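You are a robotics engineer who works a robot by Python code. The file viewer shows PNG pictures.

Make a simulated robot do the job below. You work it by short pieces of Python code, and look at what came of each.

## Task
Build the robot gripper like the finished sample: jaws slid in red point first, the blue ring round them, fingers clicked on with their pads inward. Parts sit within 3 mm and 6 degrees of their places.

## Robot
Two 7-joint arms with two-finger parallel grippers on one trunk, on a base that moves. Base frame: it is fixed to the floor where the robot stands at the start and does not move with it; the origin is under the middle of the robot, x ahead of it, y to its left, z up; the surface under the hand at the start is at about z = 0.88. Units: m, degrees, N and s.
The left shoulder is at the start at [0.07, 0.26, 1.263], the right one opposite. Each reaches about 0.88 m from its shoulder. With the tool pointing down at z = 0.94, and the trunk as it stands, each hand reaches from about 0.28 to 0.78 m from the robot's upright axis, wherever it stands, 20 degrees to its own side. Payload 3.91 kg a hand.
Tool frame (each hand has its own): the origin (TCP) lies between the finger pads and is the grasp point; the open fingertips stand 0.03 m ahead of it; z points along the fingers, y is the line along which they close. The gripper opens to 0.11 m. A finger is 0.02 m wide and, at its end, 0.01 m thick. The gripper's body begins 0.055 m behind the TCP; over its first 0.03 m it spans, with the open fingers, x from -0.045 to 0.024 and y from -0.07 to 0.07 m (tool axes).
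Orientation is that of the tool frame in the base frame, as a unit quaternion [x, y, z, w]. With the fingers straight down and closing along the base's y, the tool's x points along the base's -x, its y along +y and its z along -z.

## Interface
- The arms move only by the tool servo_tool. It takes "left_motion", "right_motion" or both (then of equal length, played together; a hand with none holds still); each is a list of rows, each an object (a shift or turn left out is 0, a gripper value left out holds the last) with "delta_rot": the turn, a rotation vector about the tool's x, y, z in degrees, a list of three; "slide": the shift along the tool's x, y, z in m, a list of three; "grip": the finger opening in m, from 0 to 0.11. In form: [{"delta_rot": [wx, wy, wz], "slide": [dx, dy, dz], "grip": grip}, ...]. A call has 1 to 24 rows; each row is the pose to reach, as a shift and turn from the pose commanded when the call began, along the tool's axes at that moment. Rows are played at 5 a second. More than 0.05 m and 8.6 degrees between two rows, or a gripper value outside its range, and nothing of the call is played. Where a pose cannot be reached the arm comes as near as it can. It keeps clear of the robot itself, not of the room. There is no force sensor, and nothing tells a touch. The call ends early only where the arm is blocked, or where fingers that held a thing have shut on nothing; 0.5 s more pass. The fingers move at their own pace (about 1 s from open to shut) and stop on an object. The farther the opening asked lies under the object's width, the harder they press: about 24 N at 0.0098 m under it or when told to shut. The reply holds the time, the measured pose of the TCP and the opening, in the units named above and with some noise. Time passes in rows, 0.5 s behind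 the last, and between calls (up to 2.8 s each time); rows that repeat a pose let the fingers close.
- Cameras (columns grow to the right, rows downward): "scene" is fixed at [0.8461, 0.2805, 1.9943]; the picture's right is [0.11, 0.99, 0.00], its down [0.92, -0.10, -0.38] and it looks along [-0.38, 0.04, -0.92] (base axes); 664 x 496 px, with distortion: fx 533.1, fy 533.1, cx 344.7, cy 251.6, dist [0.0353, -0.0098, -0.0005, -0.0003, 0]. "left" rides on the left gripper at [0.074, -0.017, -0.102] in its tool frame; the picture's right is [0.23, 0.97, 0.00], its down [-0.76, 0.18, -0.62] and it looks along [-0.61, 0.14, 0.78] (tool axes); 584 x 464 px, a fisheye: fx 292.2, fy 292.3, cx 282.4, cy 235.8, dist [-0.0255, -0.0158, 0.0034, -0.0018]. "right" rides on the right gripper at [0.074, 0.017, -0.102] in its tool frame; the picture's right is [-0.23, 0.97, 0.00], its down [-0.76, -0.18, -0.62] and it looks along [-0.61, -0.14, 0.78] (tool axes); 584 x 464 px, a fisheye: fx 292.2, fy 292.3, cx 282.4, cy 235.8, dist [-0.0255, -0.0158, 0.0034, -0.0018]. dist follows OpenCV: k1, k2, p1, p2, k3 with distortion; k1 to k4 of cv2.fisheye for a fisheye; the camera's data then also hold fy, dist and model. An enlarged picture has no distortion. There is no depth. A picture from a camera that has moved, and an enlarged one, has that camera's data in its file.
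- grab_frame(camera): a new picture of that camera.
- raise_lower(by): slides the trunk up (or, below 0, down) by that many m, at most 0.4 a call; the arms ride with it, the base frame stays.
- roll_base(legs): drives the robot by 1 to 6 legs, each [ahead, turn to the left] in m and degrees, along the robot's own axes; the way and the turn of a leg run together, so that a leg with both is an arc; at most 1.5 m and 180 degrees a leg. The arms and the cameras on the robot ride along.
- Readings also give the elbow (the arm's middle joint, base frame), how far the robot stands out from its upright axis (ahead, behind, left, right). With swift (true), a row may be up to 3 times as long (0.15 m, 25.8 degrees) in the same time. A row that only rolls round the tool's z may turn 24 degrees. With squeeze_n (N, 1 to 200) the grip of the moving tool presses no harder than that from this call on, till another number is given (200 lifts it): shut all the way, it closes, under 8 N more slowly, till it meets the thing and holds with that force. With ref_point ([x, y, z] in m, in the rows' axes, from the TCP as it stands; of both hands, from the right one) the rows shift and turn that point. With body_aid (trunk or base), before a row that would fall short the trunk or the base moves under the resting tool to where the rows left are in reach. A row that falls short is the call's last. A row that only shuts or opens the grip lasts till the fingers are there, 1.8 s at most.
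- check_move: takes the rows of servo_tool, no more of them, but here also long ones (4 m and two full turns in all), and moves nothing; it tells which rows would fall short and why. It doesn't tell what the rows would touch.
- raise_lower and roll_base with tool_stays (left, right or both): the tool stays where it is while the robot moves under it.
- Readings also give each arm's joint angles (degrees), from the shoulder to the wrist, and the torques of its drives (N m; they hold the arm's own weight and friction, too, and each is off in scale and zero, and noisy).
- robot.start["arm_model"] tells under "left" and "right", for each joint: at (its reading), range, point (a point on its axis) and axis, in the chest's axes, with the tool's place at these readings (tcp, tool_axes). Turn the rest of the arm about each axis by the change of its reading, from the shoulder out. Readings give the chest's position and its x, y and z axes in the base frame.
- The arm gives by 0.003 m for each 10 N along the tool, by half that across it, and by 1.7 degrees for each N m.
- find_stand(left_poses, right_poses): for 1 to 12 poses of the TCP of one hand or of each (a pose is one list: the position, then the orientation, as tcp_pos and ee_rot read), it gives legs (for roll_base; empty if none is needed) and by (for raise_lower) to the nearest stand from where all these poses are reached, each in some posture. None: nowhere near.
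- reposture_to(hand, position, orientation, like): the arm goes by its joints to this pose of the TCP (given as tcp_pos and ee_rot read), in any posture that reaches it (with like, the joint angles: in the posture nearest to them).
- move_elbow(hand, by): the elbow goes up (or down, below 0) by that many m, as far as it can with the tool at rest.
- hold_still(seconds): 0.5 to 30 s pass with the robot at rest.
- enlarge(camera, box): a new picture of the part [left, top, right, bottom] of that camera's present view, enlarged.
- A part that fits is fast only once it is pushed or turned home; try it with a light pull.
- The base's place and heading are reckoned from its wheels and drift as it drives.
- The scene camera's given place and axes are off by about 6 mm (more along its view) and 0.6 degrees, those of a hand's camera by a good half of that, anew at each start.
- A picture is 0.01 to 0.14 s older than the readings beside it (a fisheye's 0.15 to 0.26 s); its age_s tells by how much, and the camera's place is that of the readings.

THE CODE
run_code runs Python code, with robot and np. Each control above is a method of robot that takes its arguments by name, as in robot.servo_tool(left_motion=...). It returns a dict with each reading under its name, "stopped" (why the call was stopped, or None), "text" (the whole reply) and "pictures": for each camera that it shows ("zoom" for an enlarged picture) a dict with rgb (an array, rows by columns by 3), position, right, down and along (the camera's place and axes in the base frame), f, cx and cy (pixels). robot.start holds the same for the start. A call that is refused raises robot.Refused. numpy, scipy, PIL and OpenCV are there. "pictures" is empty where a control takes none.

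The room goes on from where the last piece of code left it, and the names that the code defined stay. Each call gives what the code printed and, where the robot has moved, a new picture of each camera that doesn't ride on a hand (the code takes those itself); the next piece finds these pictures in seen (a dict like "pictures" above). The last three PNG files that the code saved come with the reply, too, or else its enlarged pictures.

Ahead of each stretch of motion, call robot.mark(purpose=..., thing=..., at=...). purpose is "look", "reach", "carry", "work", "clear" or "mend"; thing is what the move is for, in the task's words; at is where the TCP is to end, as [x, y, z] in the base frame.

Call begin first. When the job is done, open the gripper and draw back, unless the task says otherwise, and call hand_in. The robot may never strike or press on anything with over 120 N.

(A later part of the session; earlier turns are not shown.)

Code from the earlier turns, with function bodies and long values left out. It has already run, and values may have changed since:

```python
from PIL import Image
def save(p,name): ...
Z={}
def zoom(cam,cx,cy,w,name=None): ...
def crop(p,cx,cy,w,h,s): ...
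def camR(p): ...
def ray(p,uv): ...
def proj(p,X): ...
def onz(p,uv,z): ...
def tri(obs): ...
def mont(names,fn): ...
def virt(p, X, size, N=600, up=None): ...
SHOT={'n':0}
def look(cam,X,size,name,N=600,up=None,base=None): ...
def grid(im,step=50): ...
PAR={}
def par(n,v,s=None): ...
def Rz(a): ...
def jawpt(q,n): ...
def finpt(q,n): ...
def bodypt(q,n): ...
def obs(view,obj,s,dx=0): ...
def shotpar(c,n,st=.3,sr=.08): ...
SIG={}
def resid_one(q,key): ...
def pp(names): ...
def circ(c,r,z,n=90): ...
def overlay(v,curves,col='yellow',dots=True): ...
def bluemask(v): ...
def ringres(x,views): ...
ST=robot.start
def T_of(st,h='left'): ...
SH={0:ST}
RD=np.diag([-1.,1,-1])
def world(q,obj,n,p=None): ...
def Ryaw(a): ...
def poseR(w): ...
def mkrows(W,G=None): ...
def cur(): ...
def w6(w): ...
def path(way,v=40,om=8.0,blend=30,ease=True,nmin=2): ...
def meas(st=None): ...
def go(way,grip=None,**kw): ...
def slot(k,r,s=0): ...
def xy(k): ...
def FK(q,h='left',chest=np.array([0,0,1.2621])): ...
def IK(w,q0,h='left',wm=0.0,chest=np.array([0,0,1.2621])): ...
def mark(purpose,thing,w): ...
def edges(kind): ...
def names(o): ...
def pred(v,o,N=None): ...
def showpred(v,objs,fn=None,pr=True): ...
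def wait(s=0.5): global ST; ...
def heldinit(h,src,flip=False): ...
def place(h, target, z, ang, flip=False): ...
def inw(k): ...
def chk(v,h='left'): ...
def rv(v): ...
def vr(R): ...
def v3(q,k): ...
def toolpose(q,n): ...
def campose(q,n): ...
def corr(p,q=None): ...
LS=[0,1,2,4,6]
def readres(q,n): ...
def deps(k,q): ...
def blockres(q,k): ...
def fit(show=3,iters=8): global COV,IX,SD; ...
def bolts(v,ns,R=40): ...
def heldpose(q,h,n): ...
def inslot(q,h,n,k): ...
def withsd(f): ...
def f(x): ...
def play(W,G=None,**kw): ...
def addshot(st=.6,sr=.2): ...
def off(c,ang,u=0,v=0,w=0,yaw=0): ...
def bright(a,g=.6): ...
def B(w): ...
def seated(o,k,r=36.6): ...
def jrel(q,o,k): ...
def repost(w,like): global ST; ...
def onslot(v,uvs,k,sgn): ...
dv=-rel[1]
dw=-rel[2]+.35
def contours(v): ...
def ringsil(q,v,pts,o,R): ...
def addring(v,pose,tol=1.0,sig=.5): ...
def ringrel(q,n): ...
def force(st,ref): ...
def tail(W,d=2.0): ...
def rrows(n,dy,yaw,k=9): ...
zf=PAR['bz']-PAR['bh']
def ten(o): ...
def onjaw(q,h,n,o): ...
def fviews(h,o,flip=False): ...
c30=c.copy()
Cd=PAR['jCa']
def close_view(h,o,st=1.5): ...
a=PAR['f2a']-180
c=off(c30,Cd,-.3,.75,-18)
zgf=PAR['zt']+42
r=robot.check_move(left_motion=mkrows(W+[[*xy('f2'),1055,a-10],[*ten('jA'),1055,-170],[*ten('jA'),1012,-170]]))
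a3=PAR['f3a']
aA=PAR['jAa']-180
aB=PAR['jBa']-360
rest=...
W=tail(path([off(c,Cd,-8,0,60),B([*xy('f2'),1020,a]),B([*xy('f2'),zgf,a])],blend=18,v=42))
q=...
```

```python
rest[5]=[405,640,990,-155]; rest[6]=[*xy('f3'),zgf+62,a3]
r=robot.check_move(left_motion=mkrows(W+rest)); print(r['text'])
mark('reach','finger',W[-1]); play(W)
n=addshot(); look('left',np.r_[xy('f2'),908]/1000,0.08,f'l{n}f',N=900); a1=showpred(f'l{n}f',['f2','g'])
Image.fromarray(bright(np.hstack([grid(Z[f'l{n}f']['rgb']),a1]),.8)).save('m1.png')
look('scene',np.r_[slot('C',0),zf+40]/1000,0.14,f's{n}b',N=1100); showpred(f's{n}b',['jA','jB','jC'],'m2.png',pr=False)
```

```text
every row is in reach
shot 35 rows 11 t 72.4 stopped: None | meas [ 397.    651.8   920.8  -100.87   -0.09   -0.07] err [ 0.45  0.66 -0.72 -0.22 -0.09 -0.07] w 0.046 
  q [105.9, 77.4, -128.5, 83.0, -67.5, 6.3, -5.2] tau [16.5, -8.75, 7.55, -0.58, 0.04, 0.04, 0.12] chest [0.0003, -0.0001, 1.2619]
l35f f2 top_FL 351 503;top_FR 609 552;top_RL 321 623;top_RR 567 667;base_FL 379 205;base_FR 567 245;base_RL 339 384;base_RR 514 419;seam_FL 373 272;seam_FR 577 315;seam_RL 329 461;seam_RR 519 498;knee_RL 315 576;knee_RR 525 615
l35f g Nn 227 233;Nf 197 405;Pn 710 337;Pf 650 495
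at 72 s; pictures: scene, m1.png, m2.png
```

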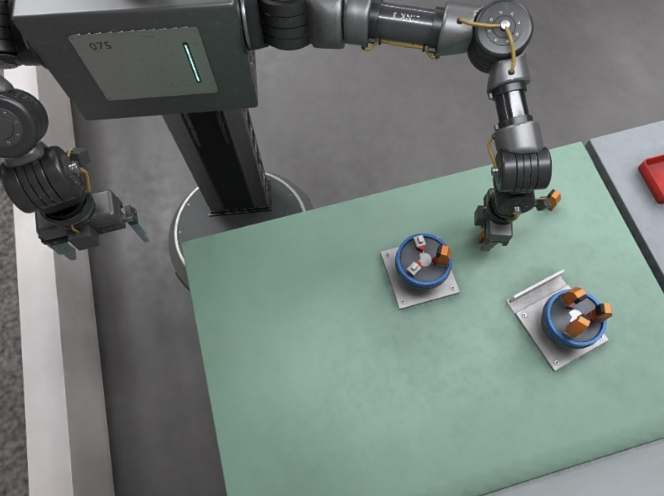

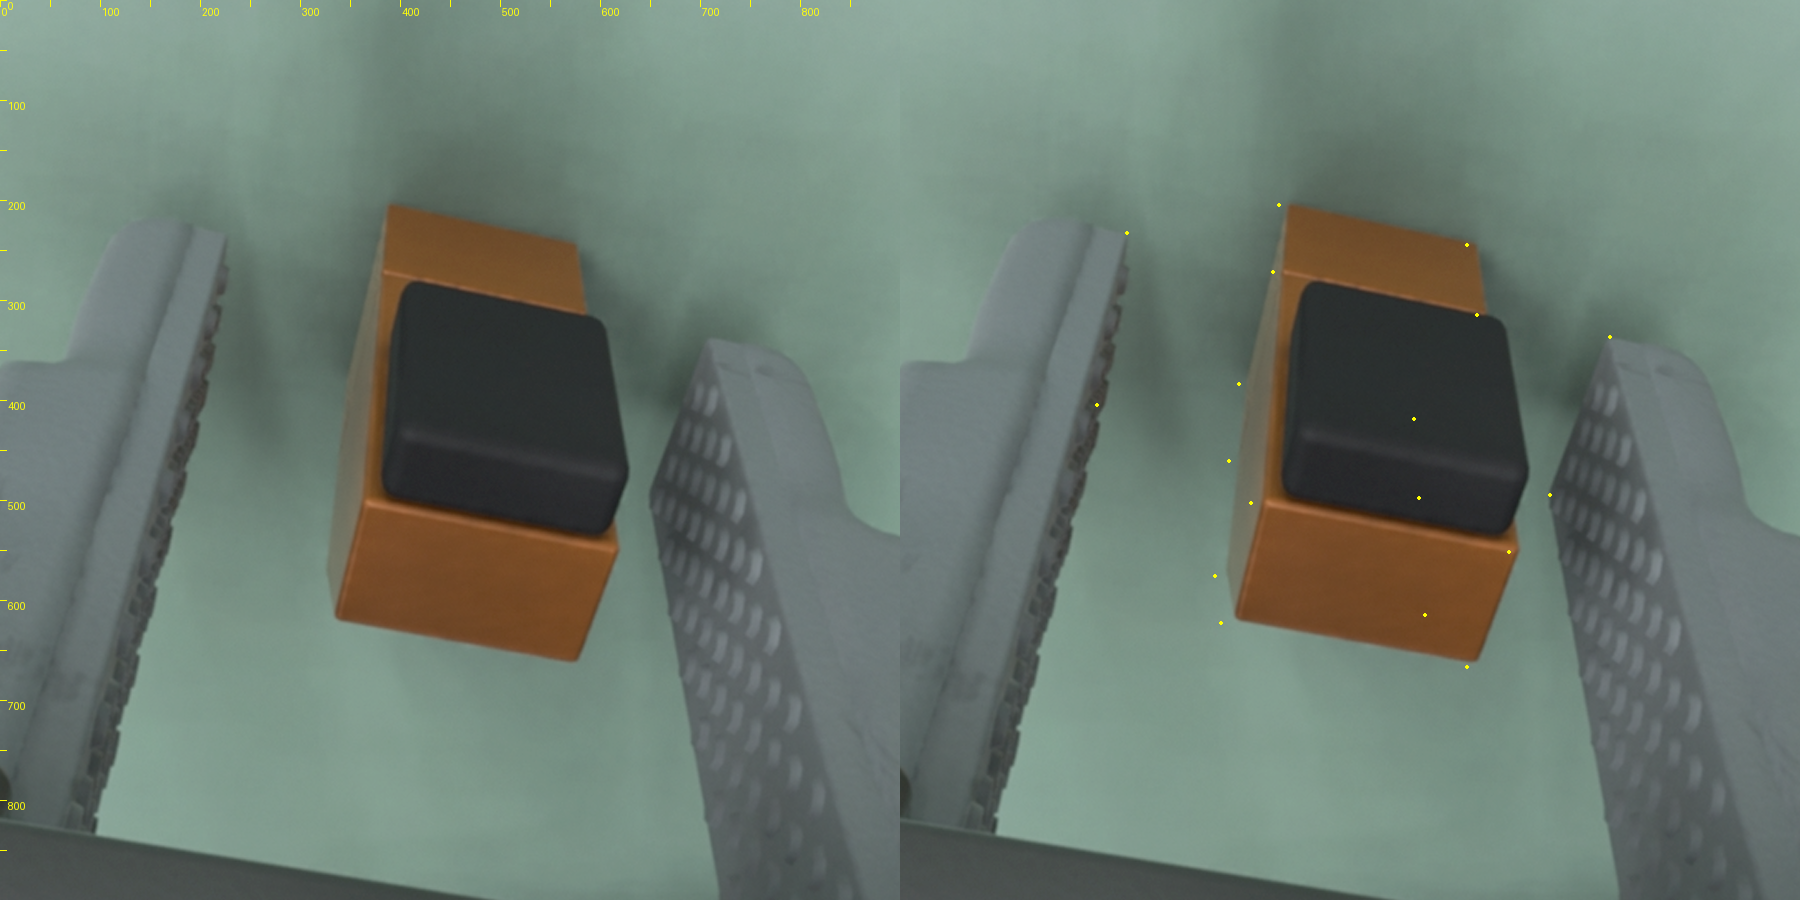

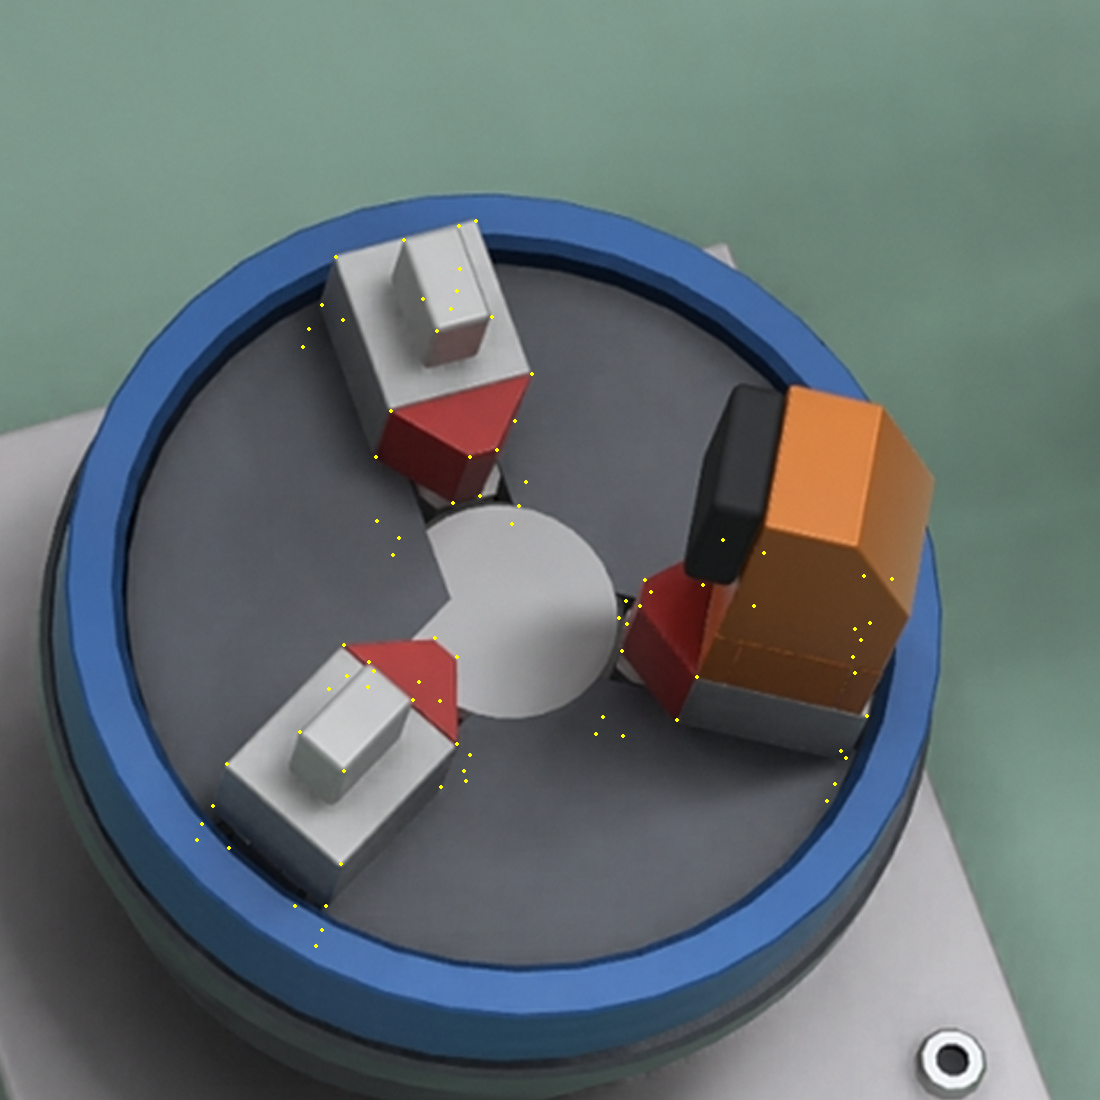

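```python
obs('l35f','f2','base_FL 389 204;base_FR 577 243;seam_FL 383 271;top_FL 364 500;top_FR 620 547;top_RL 334 619;top_RR 578 663'); SIG['l35f']=2
fit(1)
play([cur()],[0]); n=addshot()
def heldinit2(h,src,n,flip):
    tp,tR=toolpose(PAR,n); M=tR@RD; o=M.T@(np.r_[xy(src),PAR['zt']]-tp)
    par(h+'x',o[0],1);par(h+'y',-.05,.3);par(h+'z',o[2]+.2,.6);par(h+'a',180 if flip else 0,.5);par(h+'p',0,1);par(h+'r',0,.4); print(h,o)
heldinit2('hf2','f2',35,True)
zf=PAR['bz']-PAR['bh']
w2=place('hf2',ten('jA'),zf+PAR['tH']+5,PAR['jAa']); c=cur(); print(w2)
W=tail(path([c+[0,-2,42,0,0,0],[404,560,1040,-152],B(w2+[-3,4,15,0]),B(w2)],blend=20,v=40),1)
r=robot.check_move(left_motion=mkrows(W)); print(np.round(W)[:,:4],r['text'])
if 'every row' in r['text'] and 0.018<ST['left_width']<0.021:
    mark('carry','finger',w2); play(W); fviews('hf2','jA')
```

```text
('l35f', 'f2') rms 1.0 mean [-0.2  0. ] []
shot 36 rows 1 t 73.1 stopped: None | meas [ 395.9   652.9   920.5  -100.87   -0.26   -0.22] err [-0.65  1.76 -1.02 -0.22 -0.26 -0.22] w 0.0199 
  q [106.0, 77.5, -128.4, 83.0, -67.6, 6.3, -5.4] tau [15.98, -8.48, 7.84, -0.88, 0.15, 0.1, 0.06] chest [0.0002, -0.0, 1.2619]
hf2 [ -0.096    0.861  -41.7231]
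[ 425.6803  485.011  1038.7728 -170.5201]
[[ 397.  650.  937. -101.]
 [ 397.  643.  966. -104.]
 [ 398.  630.  980. -112.]
 [ 399.  616.  992. -120.]
 [ 400.  602. 1004. -128.]
 [ 402.  589. 1015. -136.]
 [ 403.  575. 1027. -143.]
 [ 405.  559. 1038. -151.]
 [ 411.  533. 1045. -159.]
 [ 418.  507. 1050. -166.]
 [ 423.  489. 1049. -170.]
 [ 425.  485. 1039. -170.]
 [ 425.  485. 1038. -171.]] every row is in reach
shot 37 rows 13 t 76.2 stopped: None | meas [ 424.3   483.   1037.9  -170.48   -0.12    0.1 ] err [-1.05 -1.98 -0.55  0.04 -0.12  0.1 ] w 0.0195 
  q [125.2, 66.7, -130.0, 112.3, -78.5, 9.7, -38.7] tau [18.12, -14.49, 8.61, -0.87, 0.08, 0.05, 0.12] chest [0.0007, 0.0008, 1.2632]
l37f hf2 top_FL 490 834;top_FR 765 888;top_RL 458 964;top_RR 721 1014;base_FL 523 524;base_FR 718 566;base_RL 479 711;base_RR 663 749;seam_FL 516 593;seam_FR 729 639;seam_RL 468 792;seam_RR 668 832;knee_RL 452 915;knee_RR 676 957
l37f jA top_FL 529 446;top_FR 707 486;top_RL 486 630;top_RR 655 665;bb_FL 534 395;bb_FR 699 432;bb_RL 494 568;bb_RR 651 601;ten_FL 573 545;ten_FR 646 561;ten_RL 544 658;ten_RR 615 672;fb_FL 565 288;fb_FR 702 320;fb_RL 495 520;fb_RR 653 554;ft_FL 564 303;ft_FR 705 336;ft_RL 492 540;ft_RR 655 575;nose_L 621 385;nose_R 657 393;noseb_L 620 337;noseb_R 652 345;nb_RL 529 548;nb_RR 618 567;fc_L 541 324;fc_R 715 364
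l37f jB top_FL 940 258;top_FR 900 64;top_RL 1168 193;bb_FL 914 219;bb_FR 875 39;bb_RL 1122 159;ten_FL 1000 221;ten_FR 985 140;ten_RL 1146 179;ten_RR 1134 96;fb_FL 815 201;fb_FR 781 56;fb_RL 1089 139;ft_FL 822 214;ft_FR 786 65;ft_RL 1104 150;nose_L 836 209;nose_R 827 171;noseb_L 817 173;noseb_R 809 139;nb_RL 1097 108;nb_RR 1081 3;fc_L 852 223;fc_R 810 38
l37f jC top_FR 426 138;bb_FR 440 108;ten_FL 474 16;ten_FR 418 83;fb_FL 619 17;fb_FR 518 131;ft_FL 620 25;ft_FR 515 142;nose_L 575 112;nose_R 548 141;noseb_L 577 83;noseb_R 553 111;fc_R 483 137
s37f hf2 top_FL 583 222;top_FR 393 271;top_RL 544 116;top_RR 354 164;base_FL 505 435;base_FR 322 482;base_RL 436 246;base_RR 254 292;seam_FL 527 376;seam_FR 341 423;seam_RL 457 184;seam_RR 273 231;knee_RL 484 105;knee_RR 297 152
s37f jA top_FL 488 512;top_FR 307 559;top_RL 417 315;top_RR 237 361;bb_FL 465 571;bb_FR 287 618;bb_RL 395 377;bb_RR 218 423;ten_FL 436 438;ten_FR 366 456;ten_RL 394 322;ten_RR 324 340;fb_FL 463 703;fb_FR 309 744;fb_RL 384 428;fb_RR 195 477;ft_FL 471 681;ft_FR 317 721;ft_RL 392 405;ft_RR 202 454;nose_L 443 608;nose_R 408 618;noseb_L 422 667;noseb_R 387 677;nb_RL 348 416;nb_RR 246 442;fc_L 480 649;fc_R 289 700
[-1.04 -0.41 17.2  -0.07  0.05  0.01]
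at 76 s; pictures: scene, m1.png, m2.png, m3.png
```

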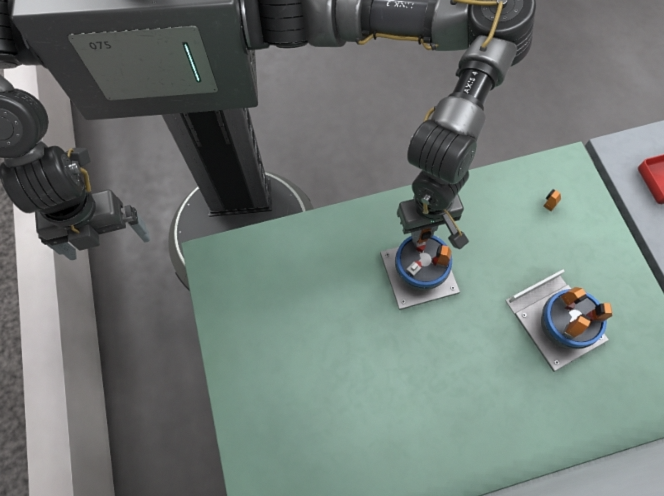

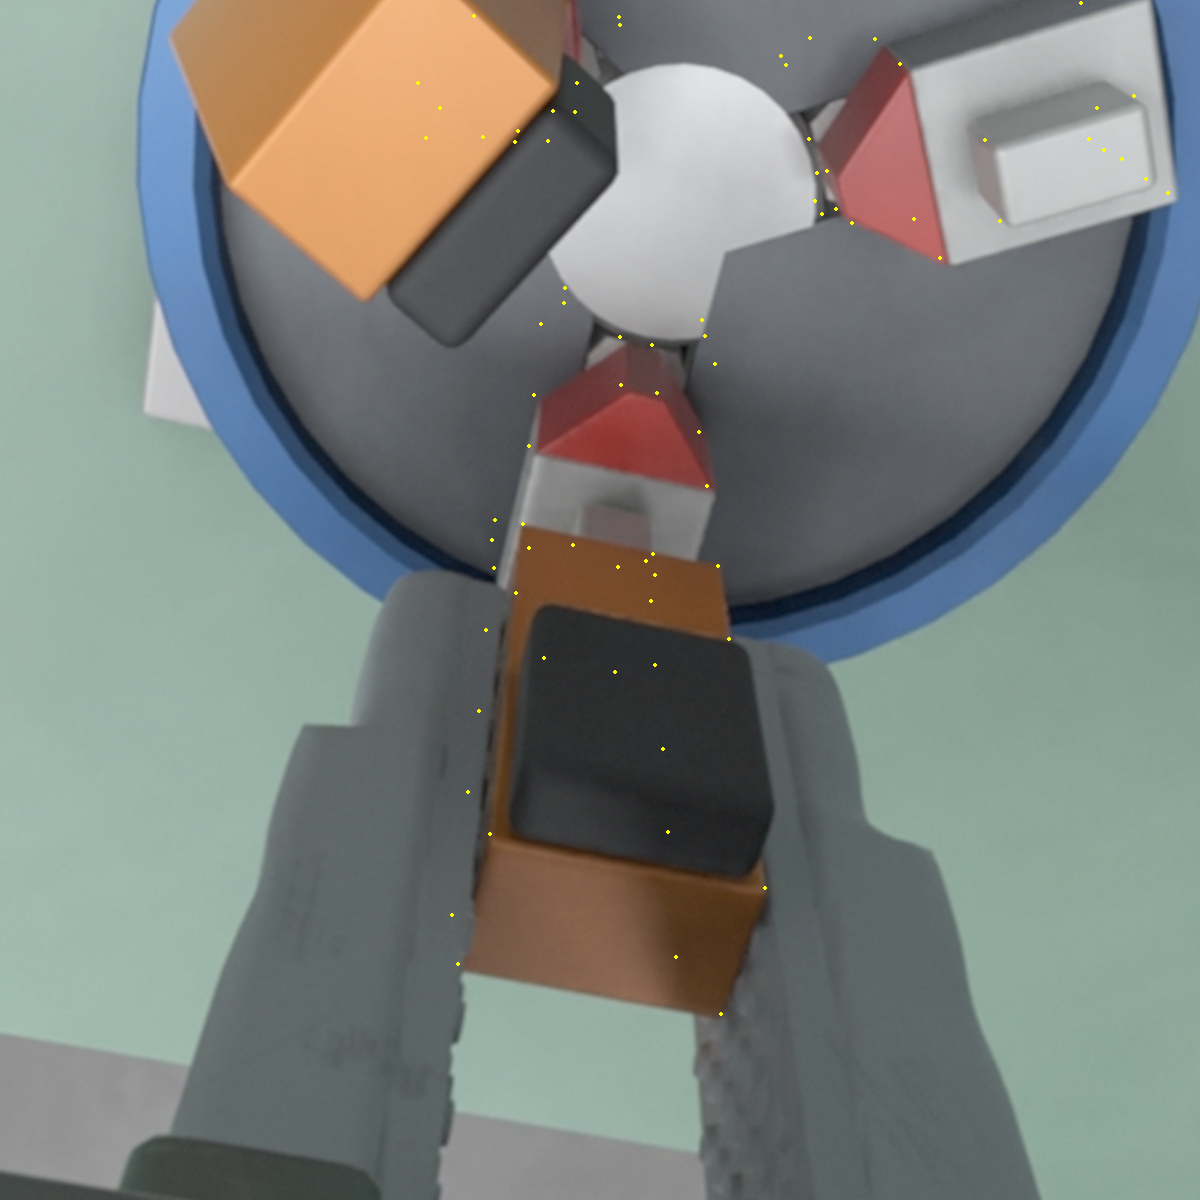

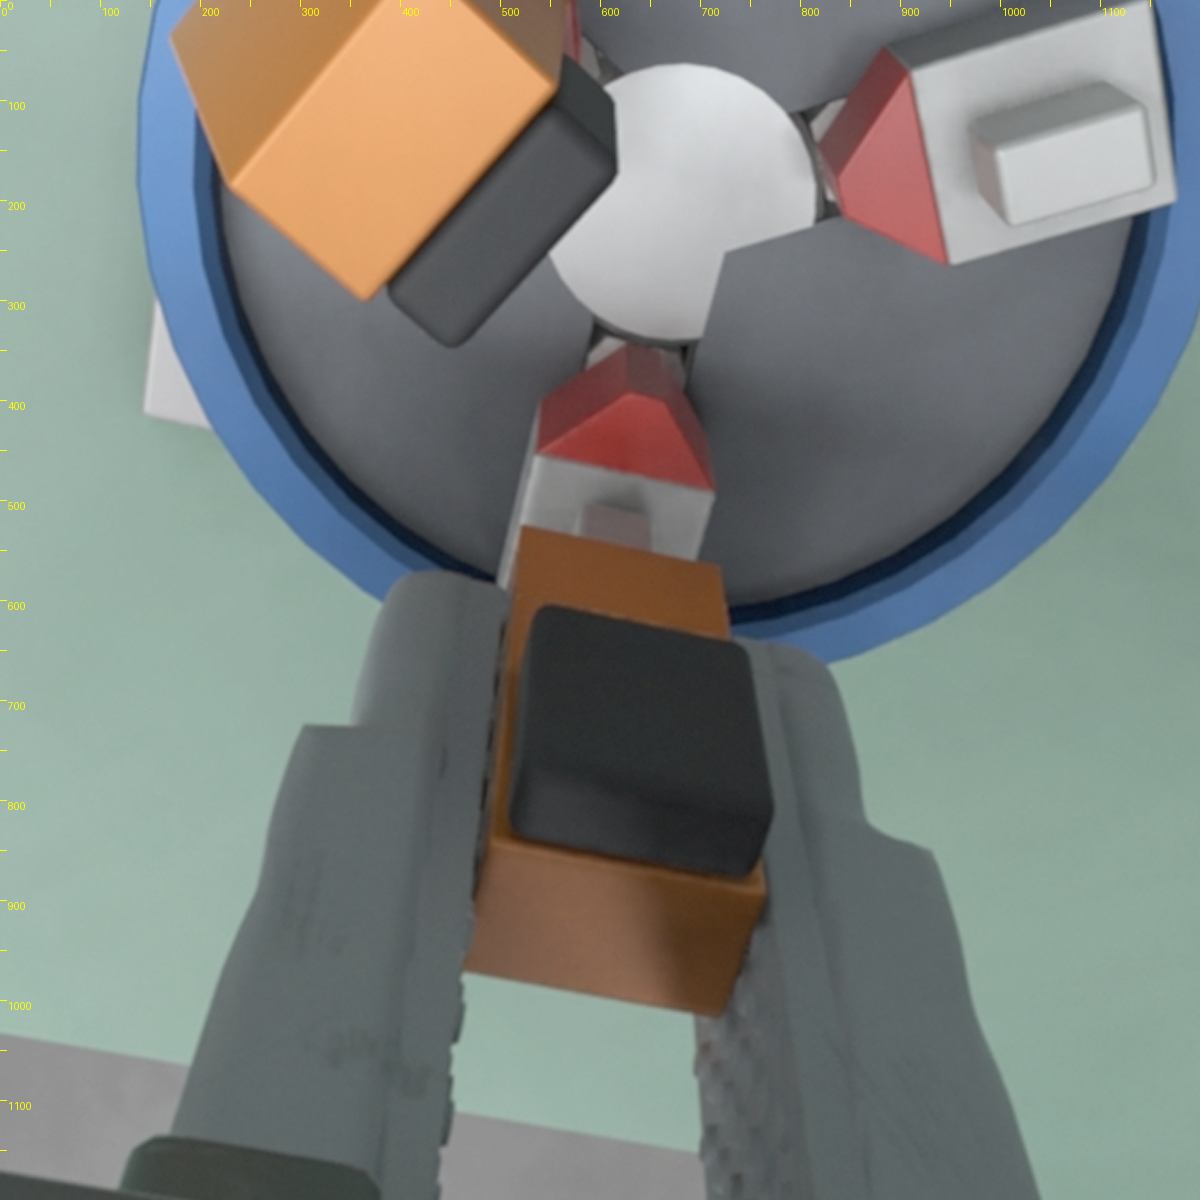

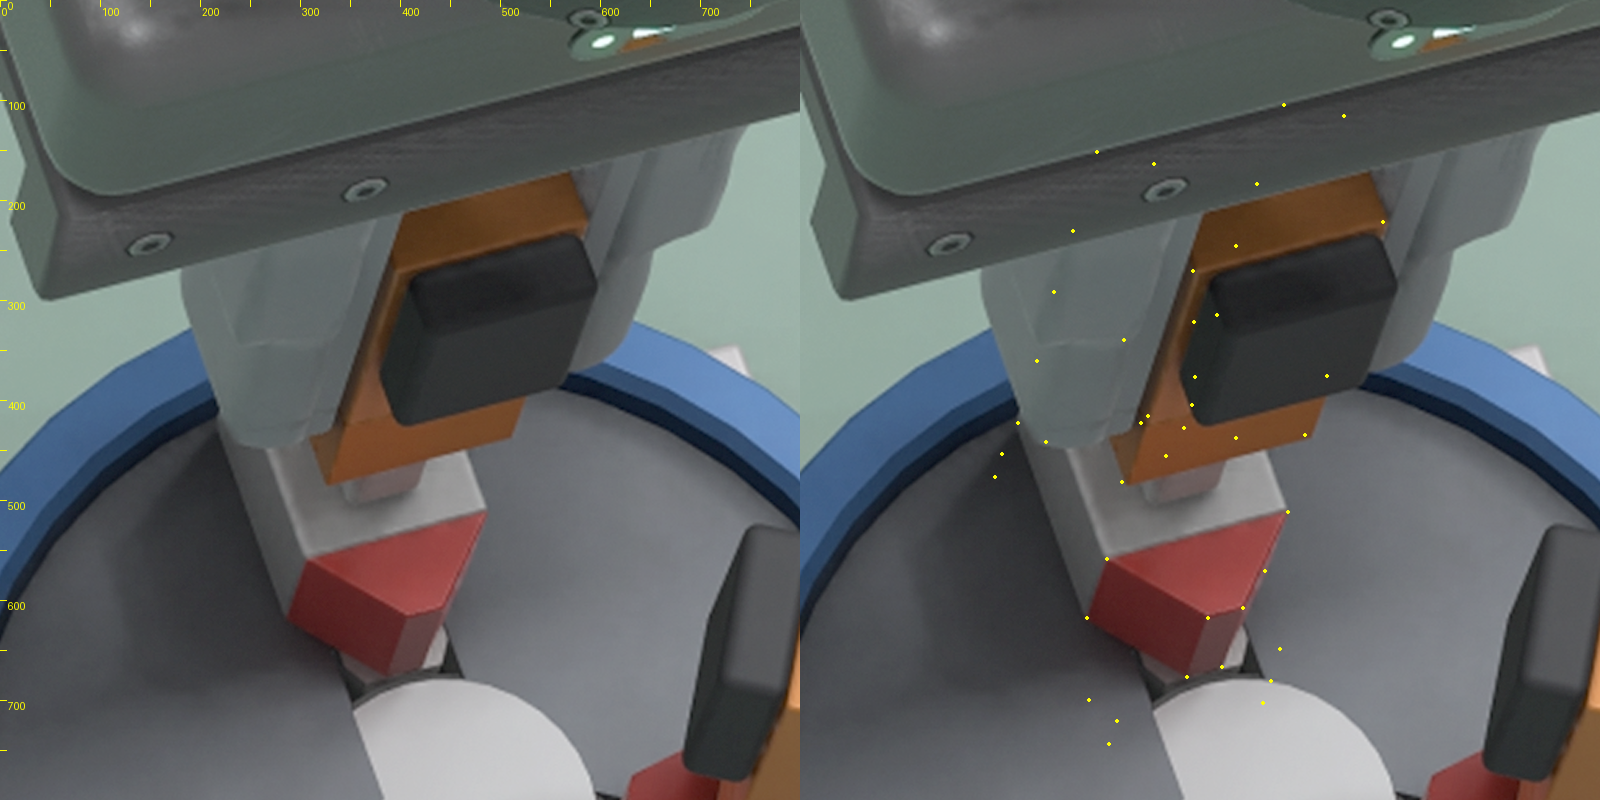

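```python
obs('l37f','hf2','base_FL 522 525;base_FR 720 567;top_FL 490 836;top_FR 766 889;top_RR 722 1017')
obs('l37f','jA','top_FL 536 452;top_FR 716 492;nose_L 628 391;nose_R 664 399;noseb_L 627 343;noseb_R 659 350;bb_FL 541 401')
obs('l37f','jB','top_FL 949 265;top_FR 910 71;top_RL 1177 201;bb_FR 885 45;ten_FL 1010 227;ten_FR 995 146;ten_RL 1156 186;ten_RR 1144 103')
obs('l37f','b','wedge 724 252')
obs('s37f','hf2','base_FR 328 485;base_FL 511 437;top_FR 397 269;top_FL 588 220')
obs('s37f','jA','top_FR 307 558;top_FL 487 511;nose_R 407 617;nose_L 442 608;bb_FR 287 618'); SIG['l37f']=SIG['s37f']=2
fit(6); rel=withsd(lambda q:onjaw(q,'hf2',37,'jA')); pp(['hf2'+a for a in 'xyzapr']); print(v3(PAR,'left37_t'),v3(PAR,'left37_r'))
def presson(h,o,rel,k=.85):
    global c30,Cd,du,dv,dw,ref
    c30=cur(); Cd=PAR[o+'a']; du=-rel[0]*k-.1; dv=-rel[1]*k; dw=-rel[2]; ref=ST
    W=[off(c30,Cd,du*.9,dv*.9,-1.5)]+[off(c30,Cd,du,dv,w) for w in (-3.5,-6,-9,-12.5,-16,dw-2,dw-5.5,dw-8)]
    mark('work','finger',off(c30,Cd,du,dv,dw)); play(W); print('force',force(ST,ref))
    close_view(h,o,10); LS.remove(SHOT['n'])
    look('scene',np.r_[ten(o),zf+40]/1000,0.08,f"s{SHOT['n']}f",N=800); Image.fromarray(bright(Z[f"s{SHOT['n']}f"]['rgb'],.7)).save('m2.png')
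if np.abs(rel[:2]).max()<1.3 and np.abs(rel[3:]).max()<1.3 and 16<rel[2]<19.5: presson('hf2','jA',rel)
```

```text
('l37f', 'hf2') rms 1.7 mean [0.1 0.2] []
('l37f', 'jA') rms 0.8 mean [ 0.1 -0.1] []
('l37f', 'jB') rms 0.7 mean [-0.2 -0. ] []
('l37f', 'b') rms 2.1 mean [-0.7 -2. ] []
('s37f', 'hf2') rms 1.0 mean [0.4 0.3] []
('s37f', 'jA') rms 0.8 mean [0.5 0.4] []
rel (inward,left,up,roll,pitch,yaw) [-0.9   0.31 16.54  0.04 -0.3   0.19] +- [0.17 0.13 0.32 0.15 0.18 0.33]
hf2x=0.03±0.20; hf2y=0.05±0.13; hf2z=-41.66±0.40; hf2a=180.12±0.29; hf2p=0.25±0.18; hf2r=-0.02±0.14
[-0.8358  0.1943 -0.9101] [ 0.0184 -0.0311  0.0715]
shot 38 rows 9 t 78.2 stopped: None | meas [ 426.    484.7  1021.   -170.6     0.24   -0.1 ] err [-0.05 -0.13  7.08 -0.08  0.24 -0.1 ] w 0.0199 
  q [122.2, 66.6, -130.1, 111.6, -76.3, 7.6, -38.9] tau [9.73, -11.44, 3.96, 0.31, 0.66, 0.59, 0.12] chest [-0.0021, -0.0011, 1.2628]
force [ -0.1  -3.  -21.1]
l38g hf2 top_FL 371 687;top_FR 699 750;top_RL 333 840;top_RR 646 897;base_FL 409 311;base_FR 645 362;base_RL 357 536;base_RR 578 580;seam_FL 401 396;seam_FR 657 450;seam_RL 344 633;seam_RR 584 680;knee_RL 326 779;knee_RR 593 830
l38g jA top_FL 403 310;top_FR 638 361;top_RL 348 544;top_RR 568 590;bb_FL 411 235;bb_FR 628 283;bb_RL 360 457;bb_RR 564 500;ten_FL 461 447;ten_FR 557 467;ten_RL 423 590;ten_RR 516 609;fb_FL 452 91;fb_FR 632 132;fb_RL 362 389;fb_RR 567 433;ft_FL 451 113;ft_FR 636 156;ft_RL 358 418;ft_RR 569 462;nose_L 525 230;nose_R 572 241;noseb_L 523 160;noseb_R 566 170;nb_RL 407 428;nb_RR 521 452;fc_L 421 140;fc_R 648 192
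[ 0.23 -0.55  0.12  0.14 -0.32  0.11]
at 78 s; pictures: scene, m1.png, m2.png
```

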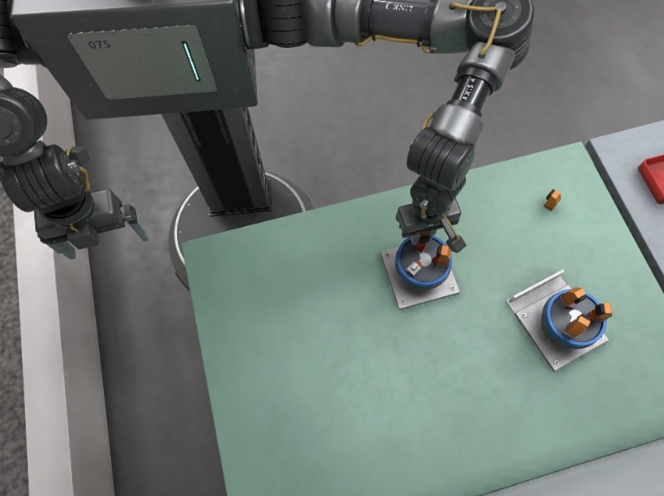

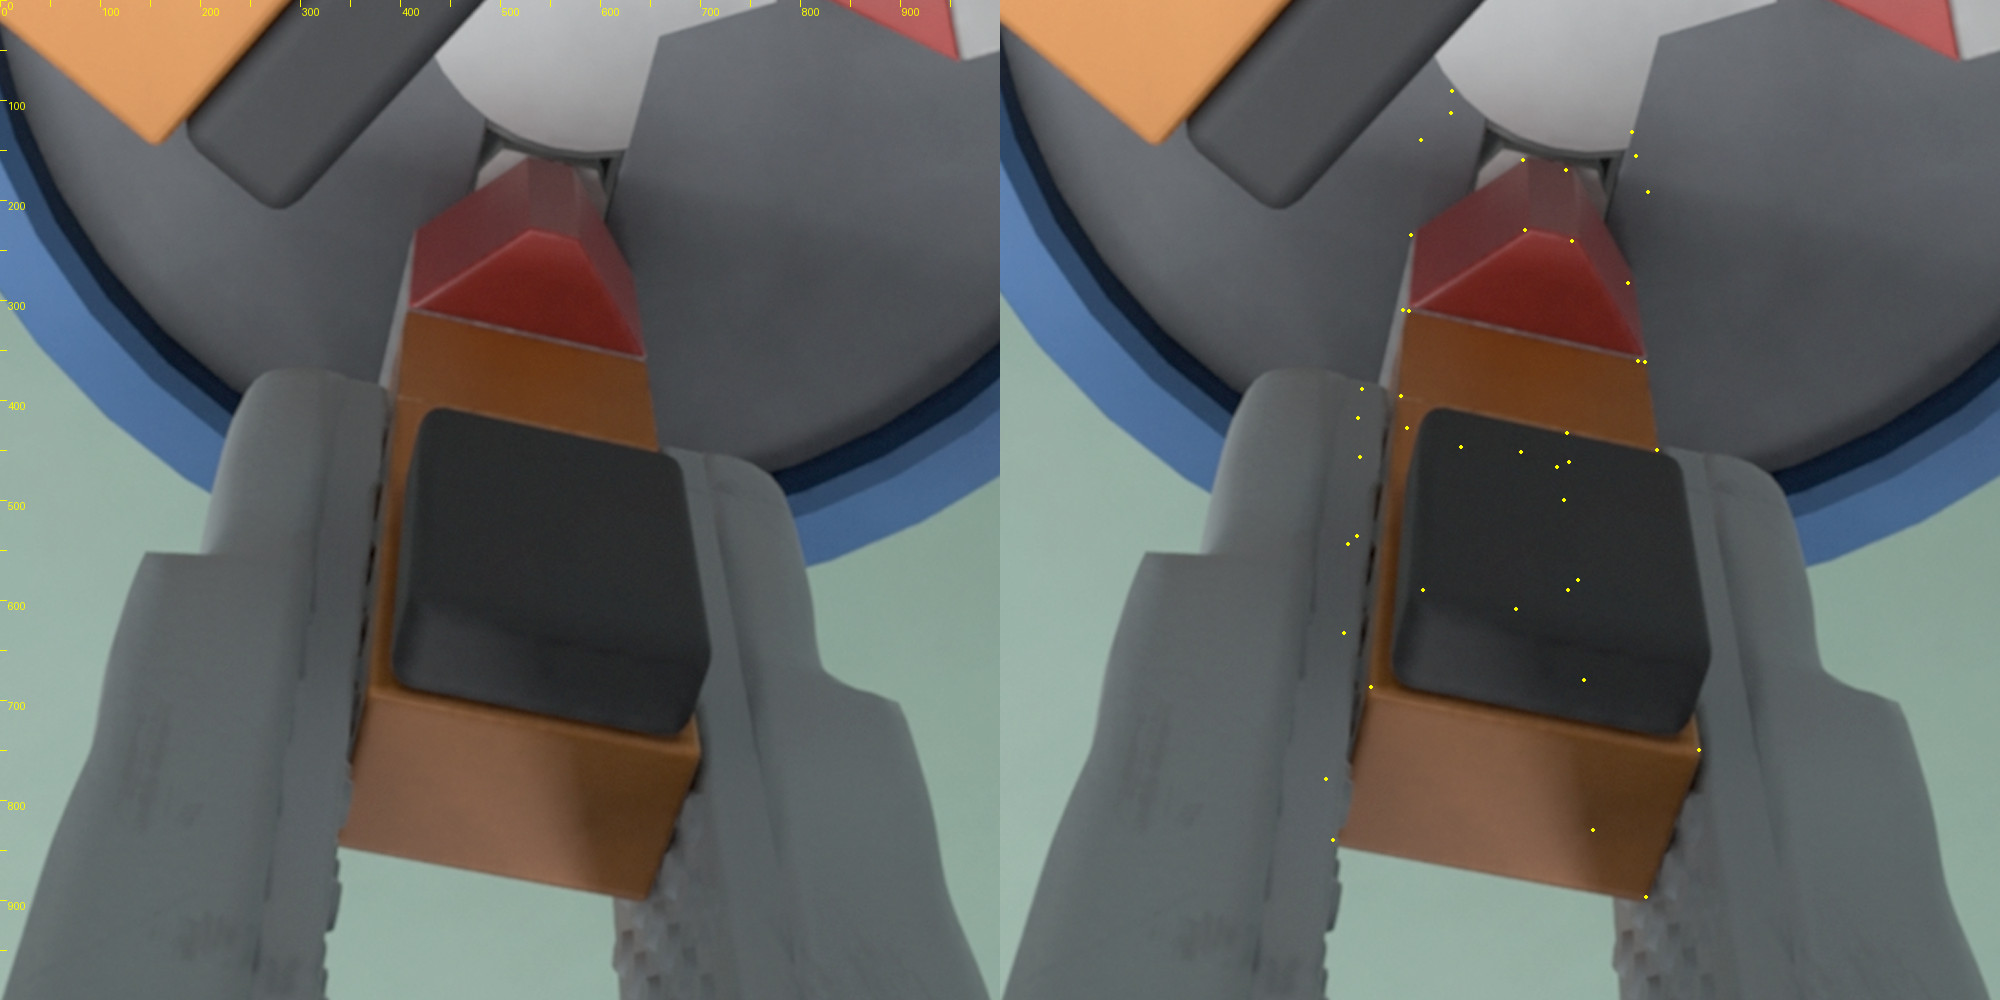

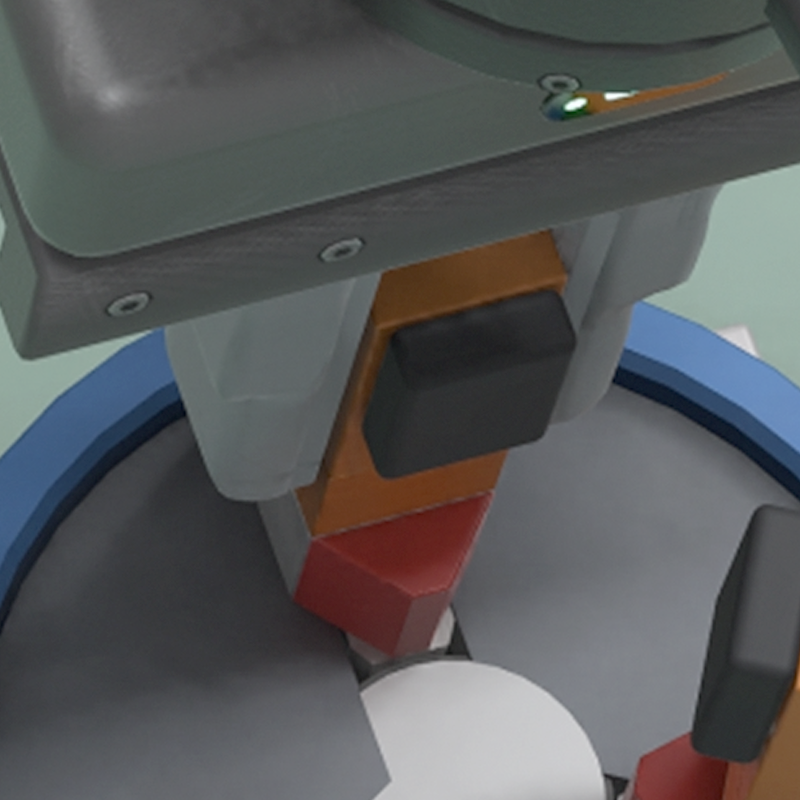

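```python
def pull(h,o,up=2.4):
    n0=SHOT['n']; W=[off(c30,Cd,du,dv,dw+w) for w in (-3.5,.3,up)]
    mark('work','finger',W[-1]); play(W); print('force',force(ST,ref))
    close_view(h,o,10); n=SHOT['n']; LS.remove(n)
    look('scene',np.r_[ten(o),zf+40]/1000,0.08,f"s{n}f",N=800); Image.fromarray(bright(np.hstack([Z[f"s{n0}f"]['rgb'],Z[f"s{n}f"]['rgb']]),.7)).save('m2.png')
    Image.fromarray(np.hstack([Z[f"l{n0}g"]['rgb'],Z[f"l{n}g"]['rgb']])).save('m1.png')
pull('hf2','jA')
```

```text
shot 39 rows 3 t 79.1 stopped: None | meas [ 425.1   485.3  1021.9  -170.48   -0.25    0.21] err [-0.95  0.47 -2.42  0.04 -0.25  0.21] w 0.0196 
  q [122.5, 66.9, -129.8, 111.8, -76.8, 8.2, -39.0] tau [21.4, -13.49, 10.35, -1.4, -0.02, -0.21, 0.04] chest [0.0018, 0.0008, 1.2627]
force [0.5 1.1 7. ]
l39g hf2 top_FL 372 690;top_FR 700 754;top_RL 333 844;top_RR 647 901;base_FL 410 315;base_FR 646 366;base_RL 357 539;base_RR 579 584;seam_FL 401 399;seam_FR 658 454;seam_RL 345 637;seam_RR 585 684;knee_RL 326 783;knee_RR 594 834
l39g jA top_FL 418 306;top_FR 652 357;top_RL 362 540;top_RR 581 585;bb_FL 424 231;bb_FR 640 279;bb_RL 372 452;bb_RR 575 495;ten_FL 477 442;ten_FR 572 463;ten_RL 439 585;ten_RR 531 604;fb_FL 464 86;fb_FR 643 128;fb_RL 373 384;fb_RR 578 428;ft_FL 463 109;ft_FR 648 151;ft_RL 369 413;ft_RR 580 457;nose_L 540 226;nose_R 586 237;noseb_L 536 156;noseb_R 579 166;nb_RL 418 423;nb_RR 532 447;fc_L 433 136;fc_R 660 187
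[-0.43  0.42  0.8  -0.16 -0.04  0.16]
at 79 s; pictures: scene, m2.png, m1.png
```

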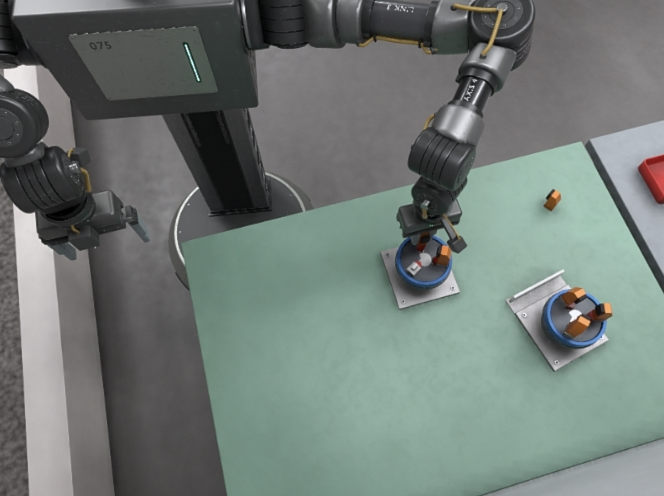

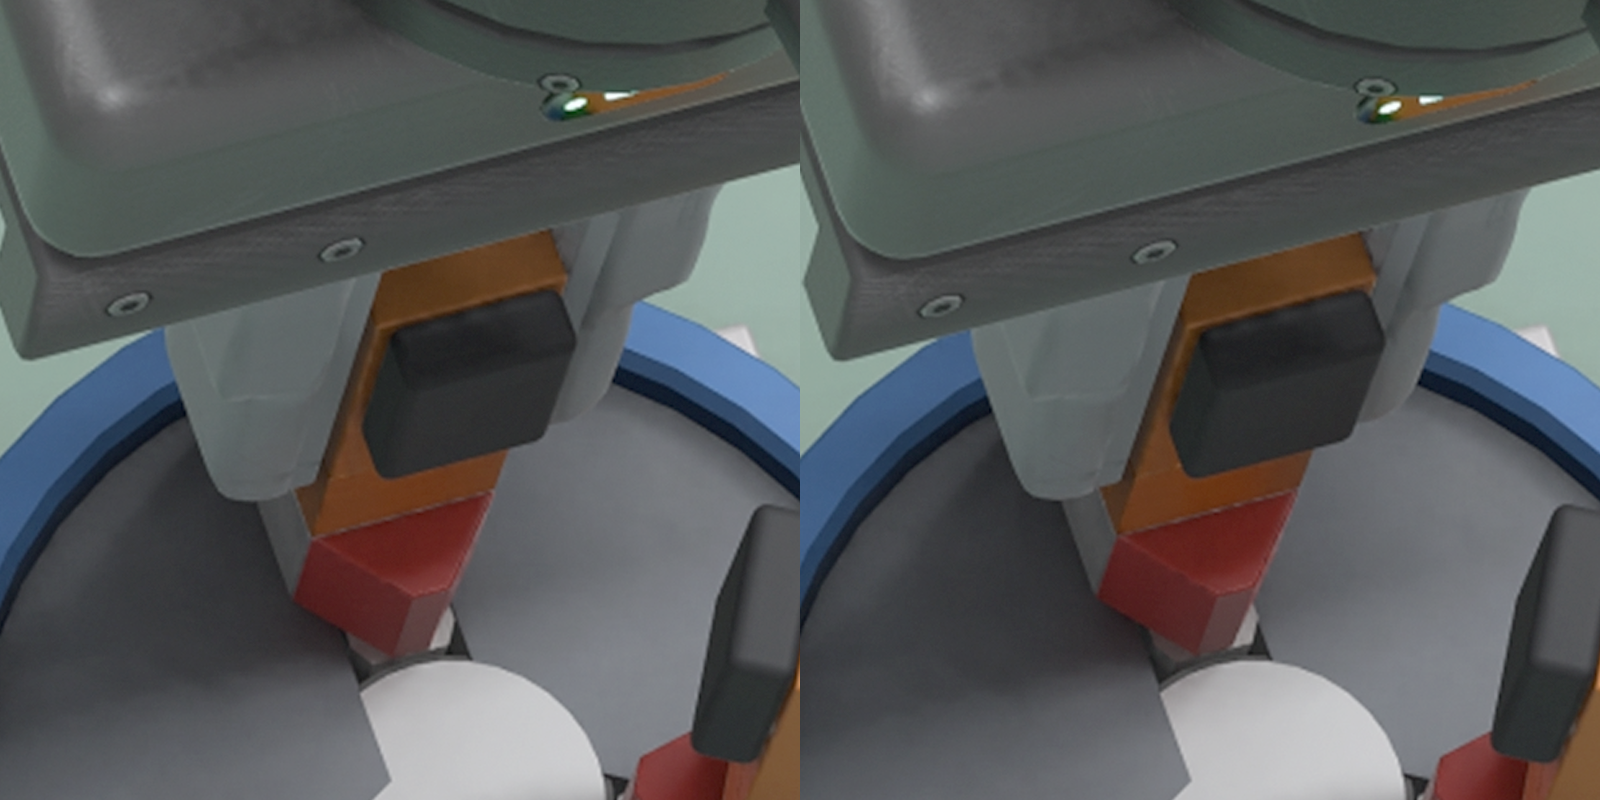

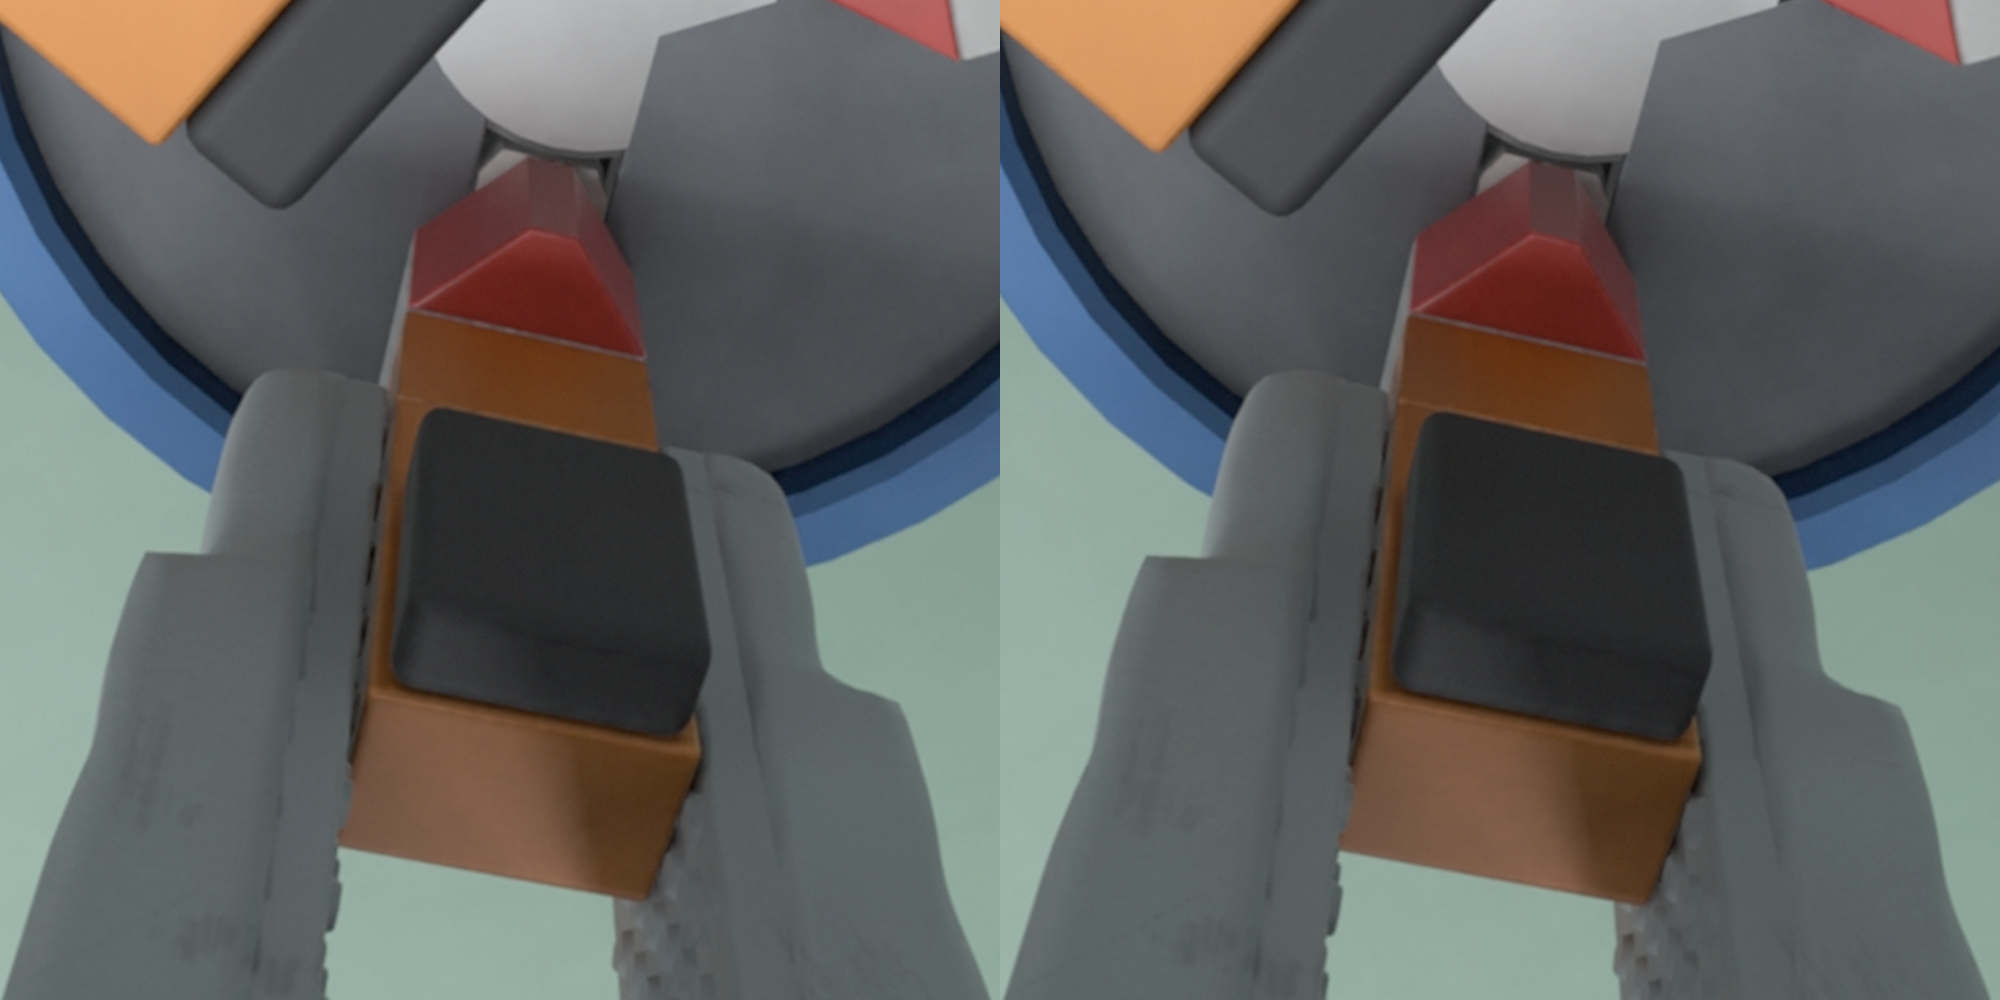

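```python
c=off(c30,Cd,du,dv,dw); zgf=PAR['zt']+42; a3=PAR['f3a']
W=tail(path([off(c,Cd,-2,0,56),[422,548,1072,-165],[408,640,995,-155],B([*xy('f3'),zgf+70,a3]),B([*xy('f3'),zgf,a3])],blend=14,v=38))
r=robot.check_move(left_motion=mkrows(W+[[*xy('f3'),zgf+45,a3],[445,610,1085,-200],[*ten('jB'),1090,aB],[*ten('jB'),1012,aB]])); print(np.round(W)[:,:4],r['text'])
if 'every row' in r['text']:
    mark('clear','finger',c); play([c,c],[None,48])
    mark('reach','finger',W[-1]); play(W)
    n=addshot(); look('left',np.r_[xy('f3'),908]/1000,0.08,f'l{n}f',N=900); a1=showpred(f'l{n}f',['f3','g'])
    Image.fromarray(bright(np.hstack([grid(Z[f'l{n}f']['rgb']),a1]),.8)).save('m1.png')
    look('scene',np.r_[slot('C',0),zf+40]/1000,0.14,f's{n}b',N=1100); showpred(f's{n}b',['jA','jB','jC'],'m2.png',pr=False)
```

```text
[[ 426.  485. 1039. -171.]
 [ 424.  485. 1067. -171.]
 [ 423.  515. 1075. -168.]
 [ 422.  549. 1069. -165.]
 [ 418.  577. 1047. -162.]
 [ 413.  604. 1025. -159.]
 [ 409.  631. 1002. -156.]
 [ 398.  663.  995. -153.]
 [ 383.  696.  994. -150.]
 [ 369.  728.  993. -147.]
 [ 355.  761.  993. -143.]
 [ 340.  793.  992. -140.]
 [ 328.  821.  982. -138.]
 [ 328.  822.  952. -137.]
 [ 328.  822.  932. -137.]
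 [ 328.  822.  924. -137.]
 [ 328.  822.  922. -137.]] every row is in reach
shot 40 rows 2 t 79.9 stopped: None | meas [ 425.3   485.6  1021.8  -170.48   -0.24    0.1 ] err [-0.75  0.77 -0.12  0.04 -0.24  0.1 ] w 0.048 
  q [122.4, 66.9, -129.7, 111.6, -76.7, 8.1, -39.2] tau [18.96, -12.06, 8.33, -0.7, 0.04, 0.09, 0.11] chest [0.0015, 0.0004, 1.263]
shot 41 rows 17 t 83.8 stopped: None | meas [ 328.6   823.1   921.4  -137.33    0.02    0.26] err [ 0.98  1.15 -0.26  0.15  0.02  0.26] w 0.048 
  q [91.6, 72.4, -130.7, 34.7, -65.8, 31.5, -78.3] tau [15.37, -1.07, 2.7, -3.53, 0.03, 0.1, 0.07] chest [-0.0004, 0.0008, 1.26]
l41f f3 top_FL 525 760;top_FR 290 718;top_RL 564 655;top_RR 317 609;base_FL 506 423;base_FR 331 386;base_RL 561 249;base_RR 373 207;seam_FL 511 501;seam_FR 321 463;seam_RL 570 319;seam_RR 366 275;knee_RL 584 425;knee_RR 356 378
l41f g Nn 205 233;Nf 175 405;Pn 709 342;Pf 648 500
at 84 s; pictures: scene, m1.png, m2.png
```

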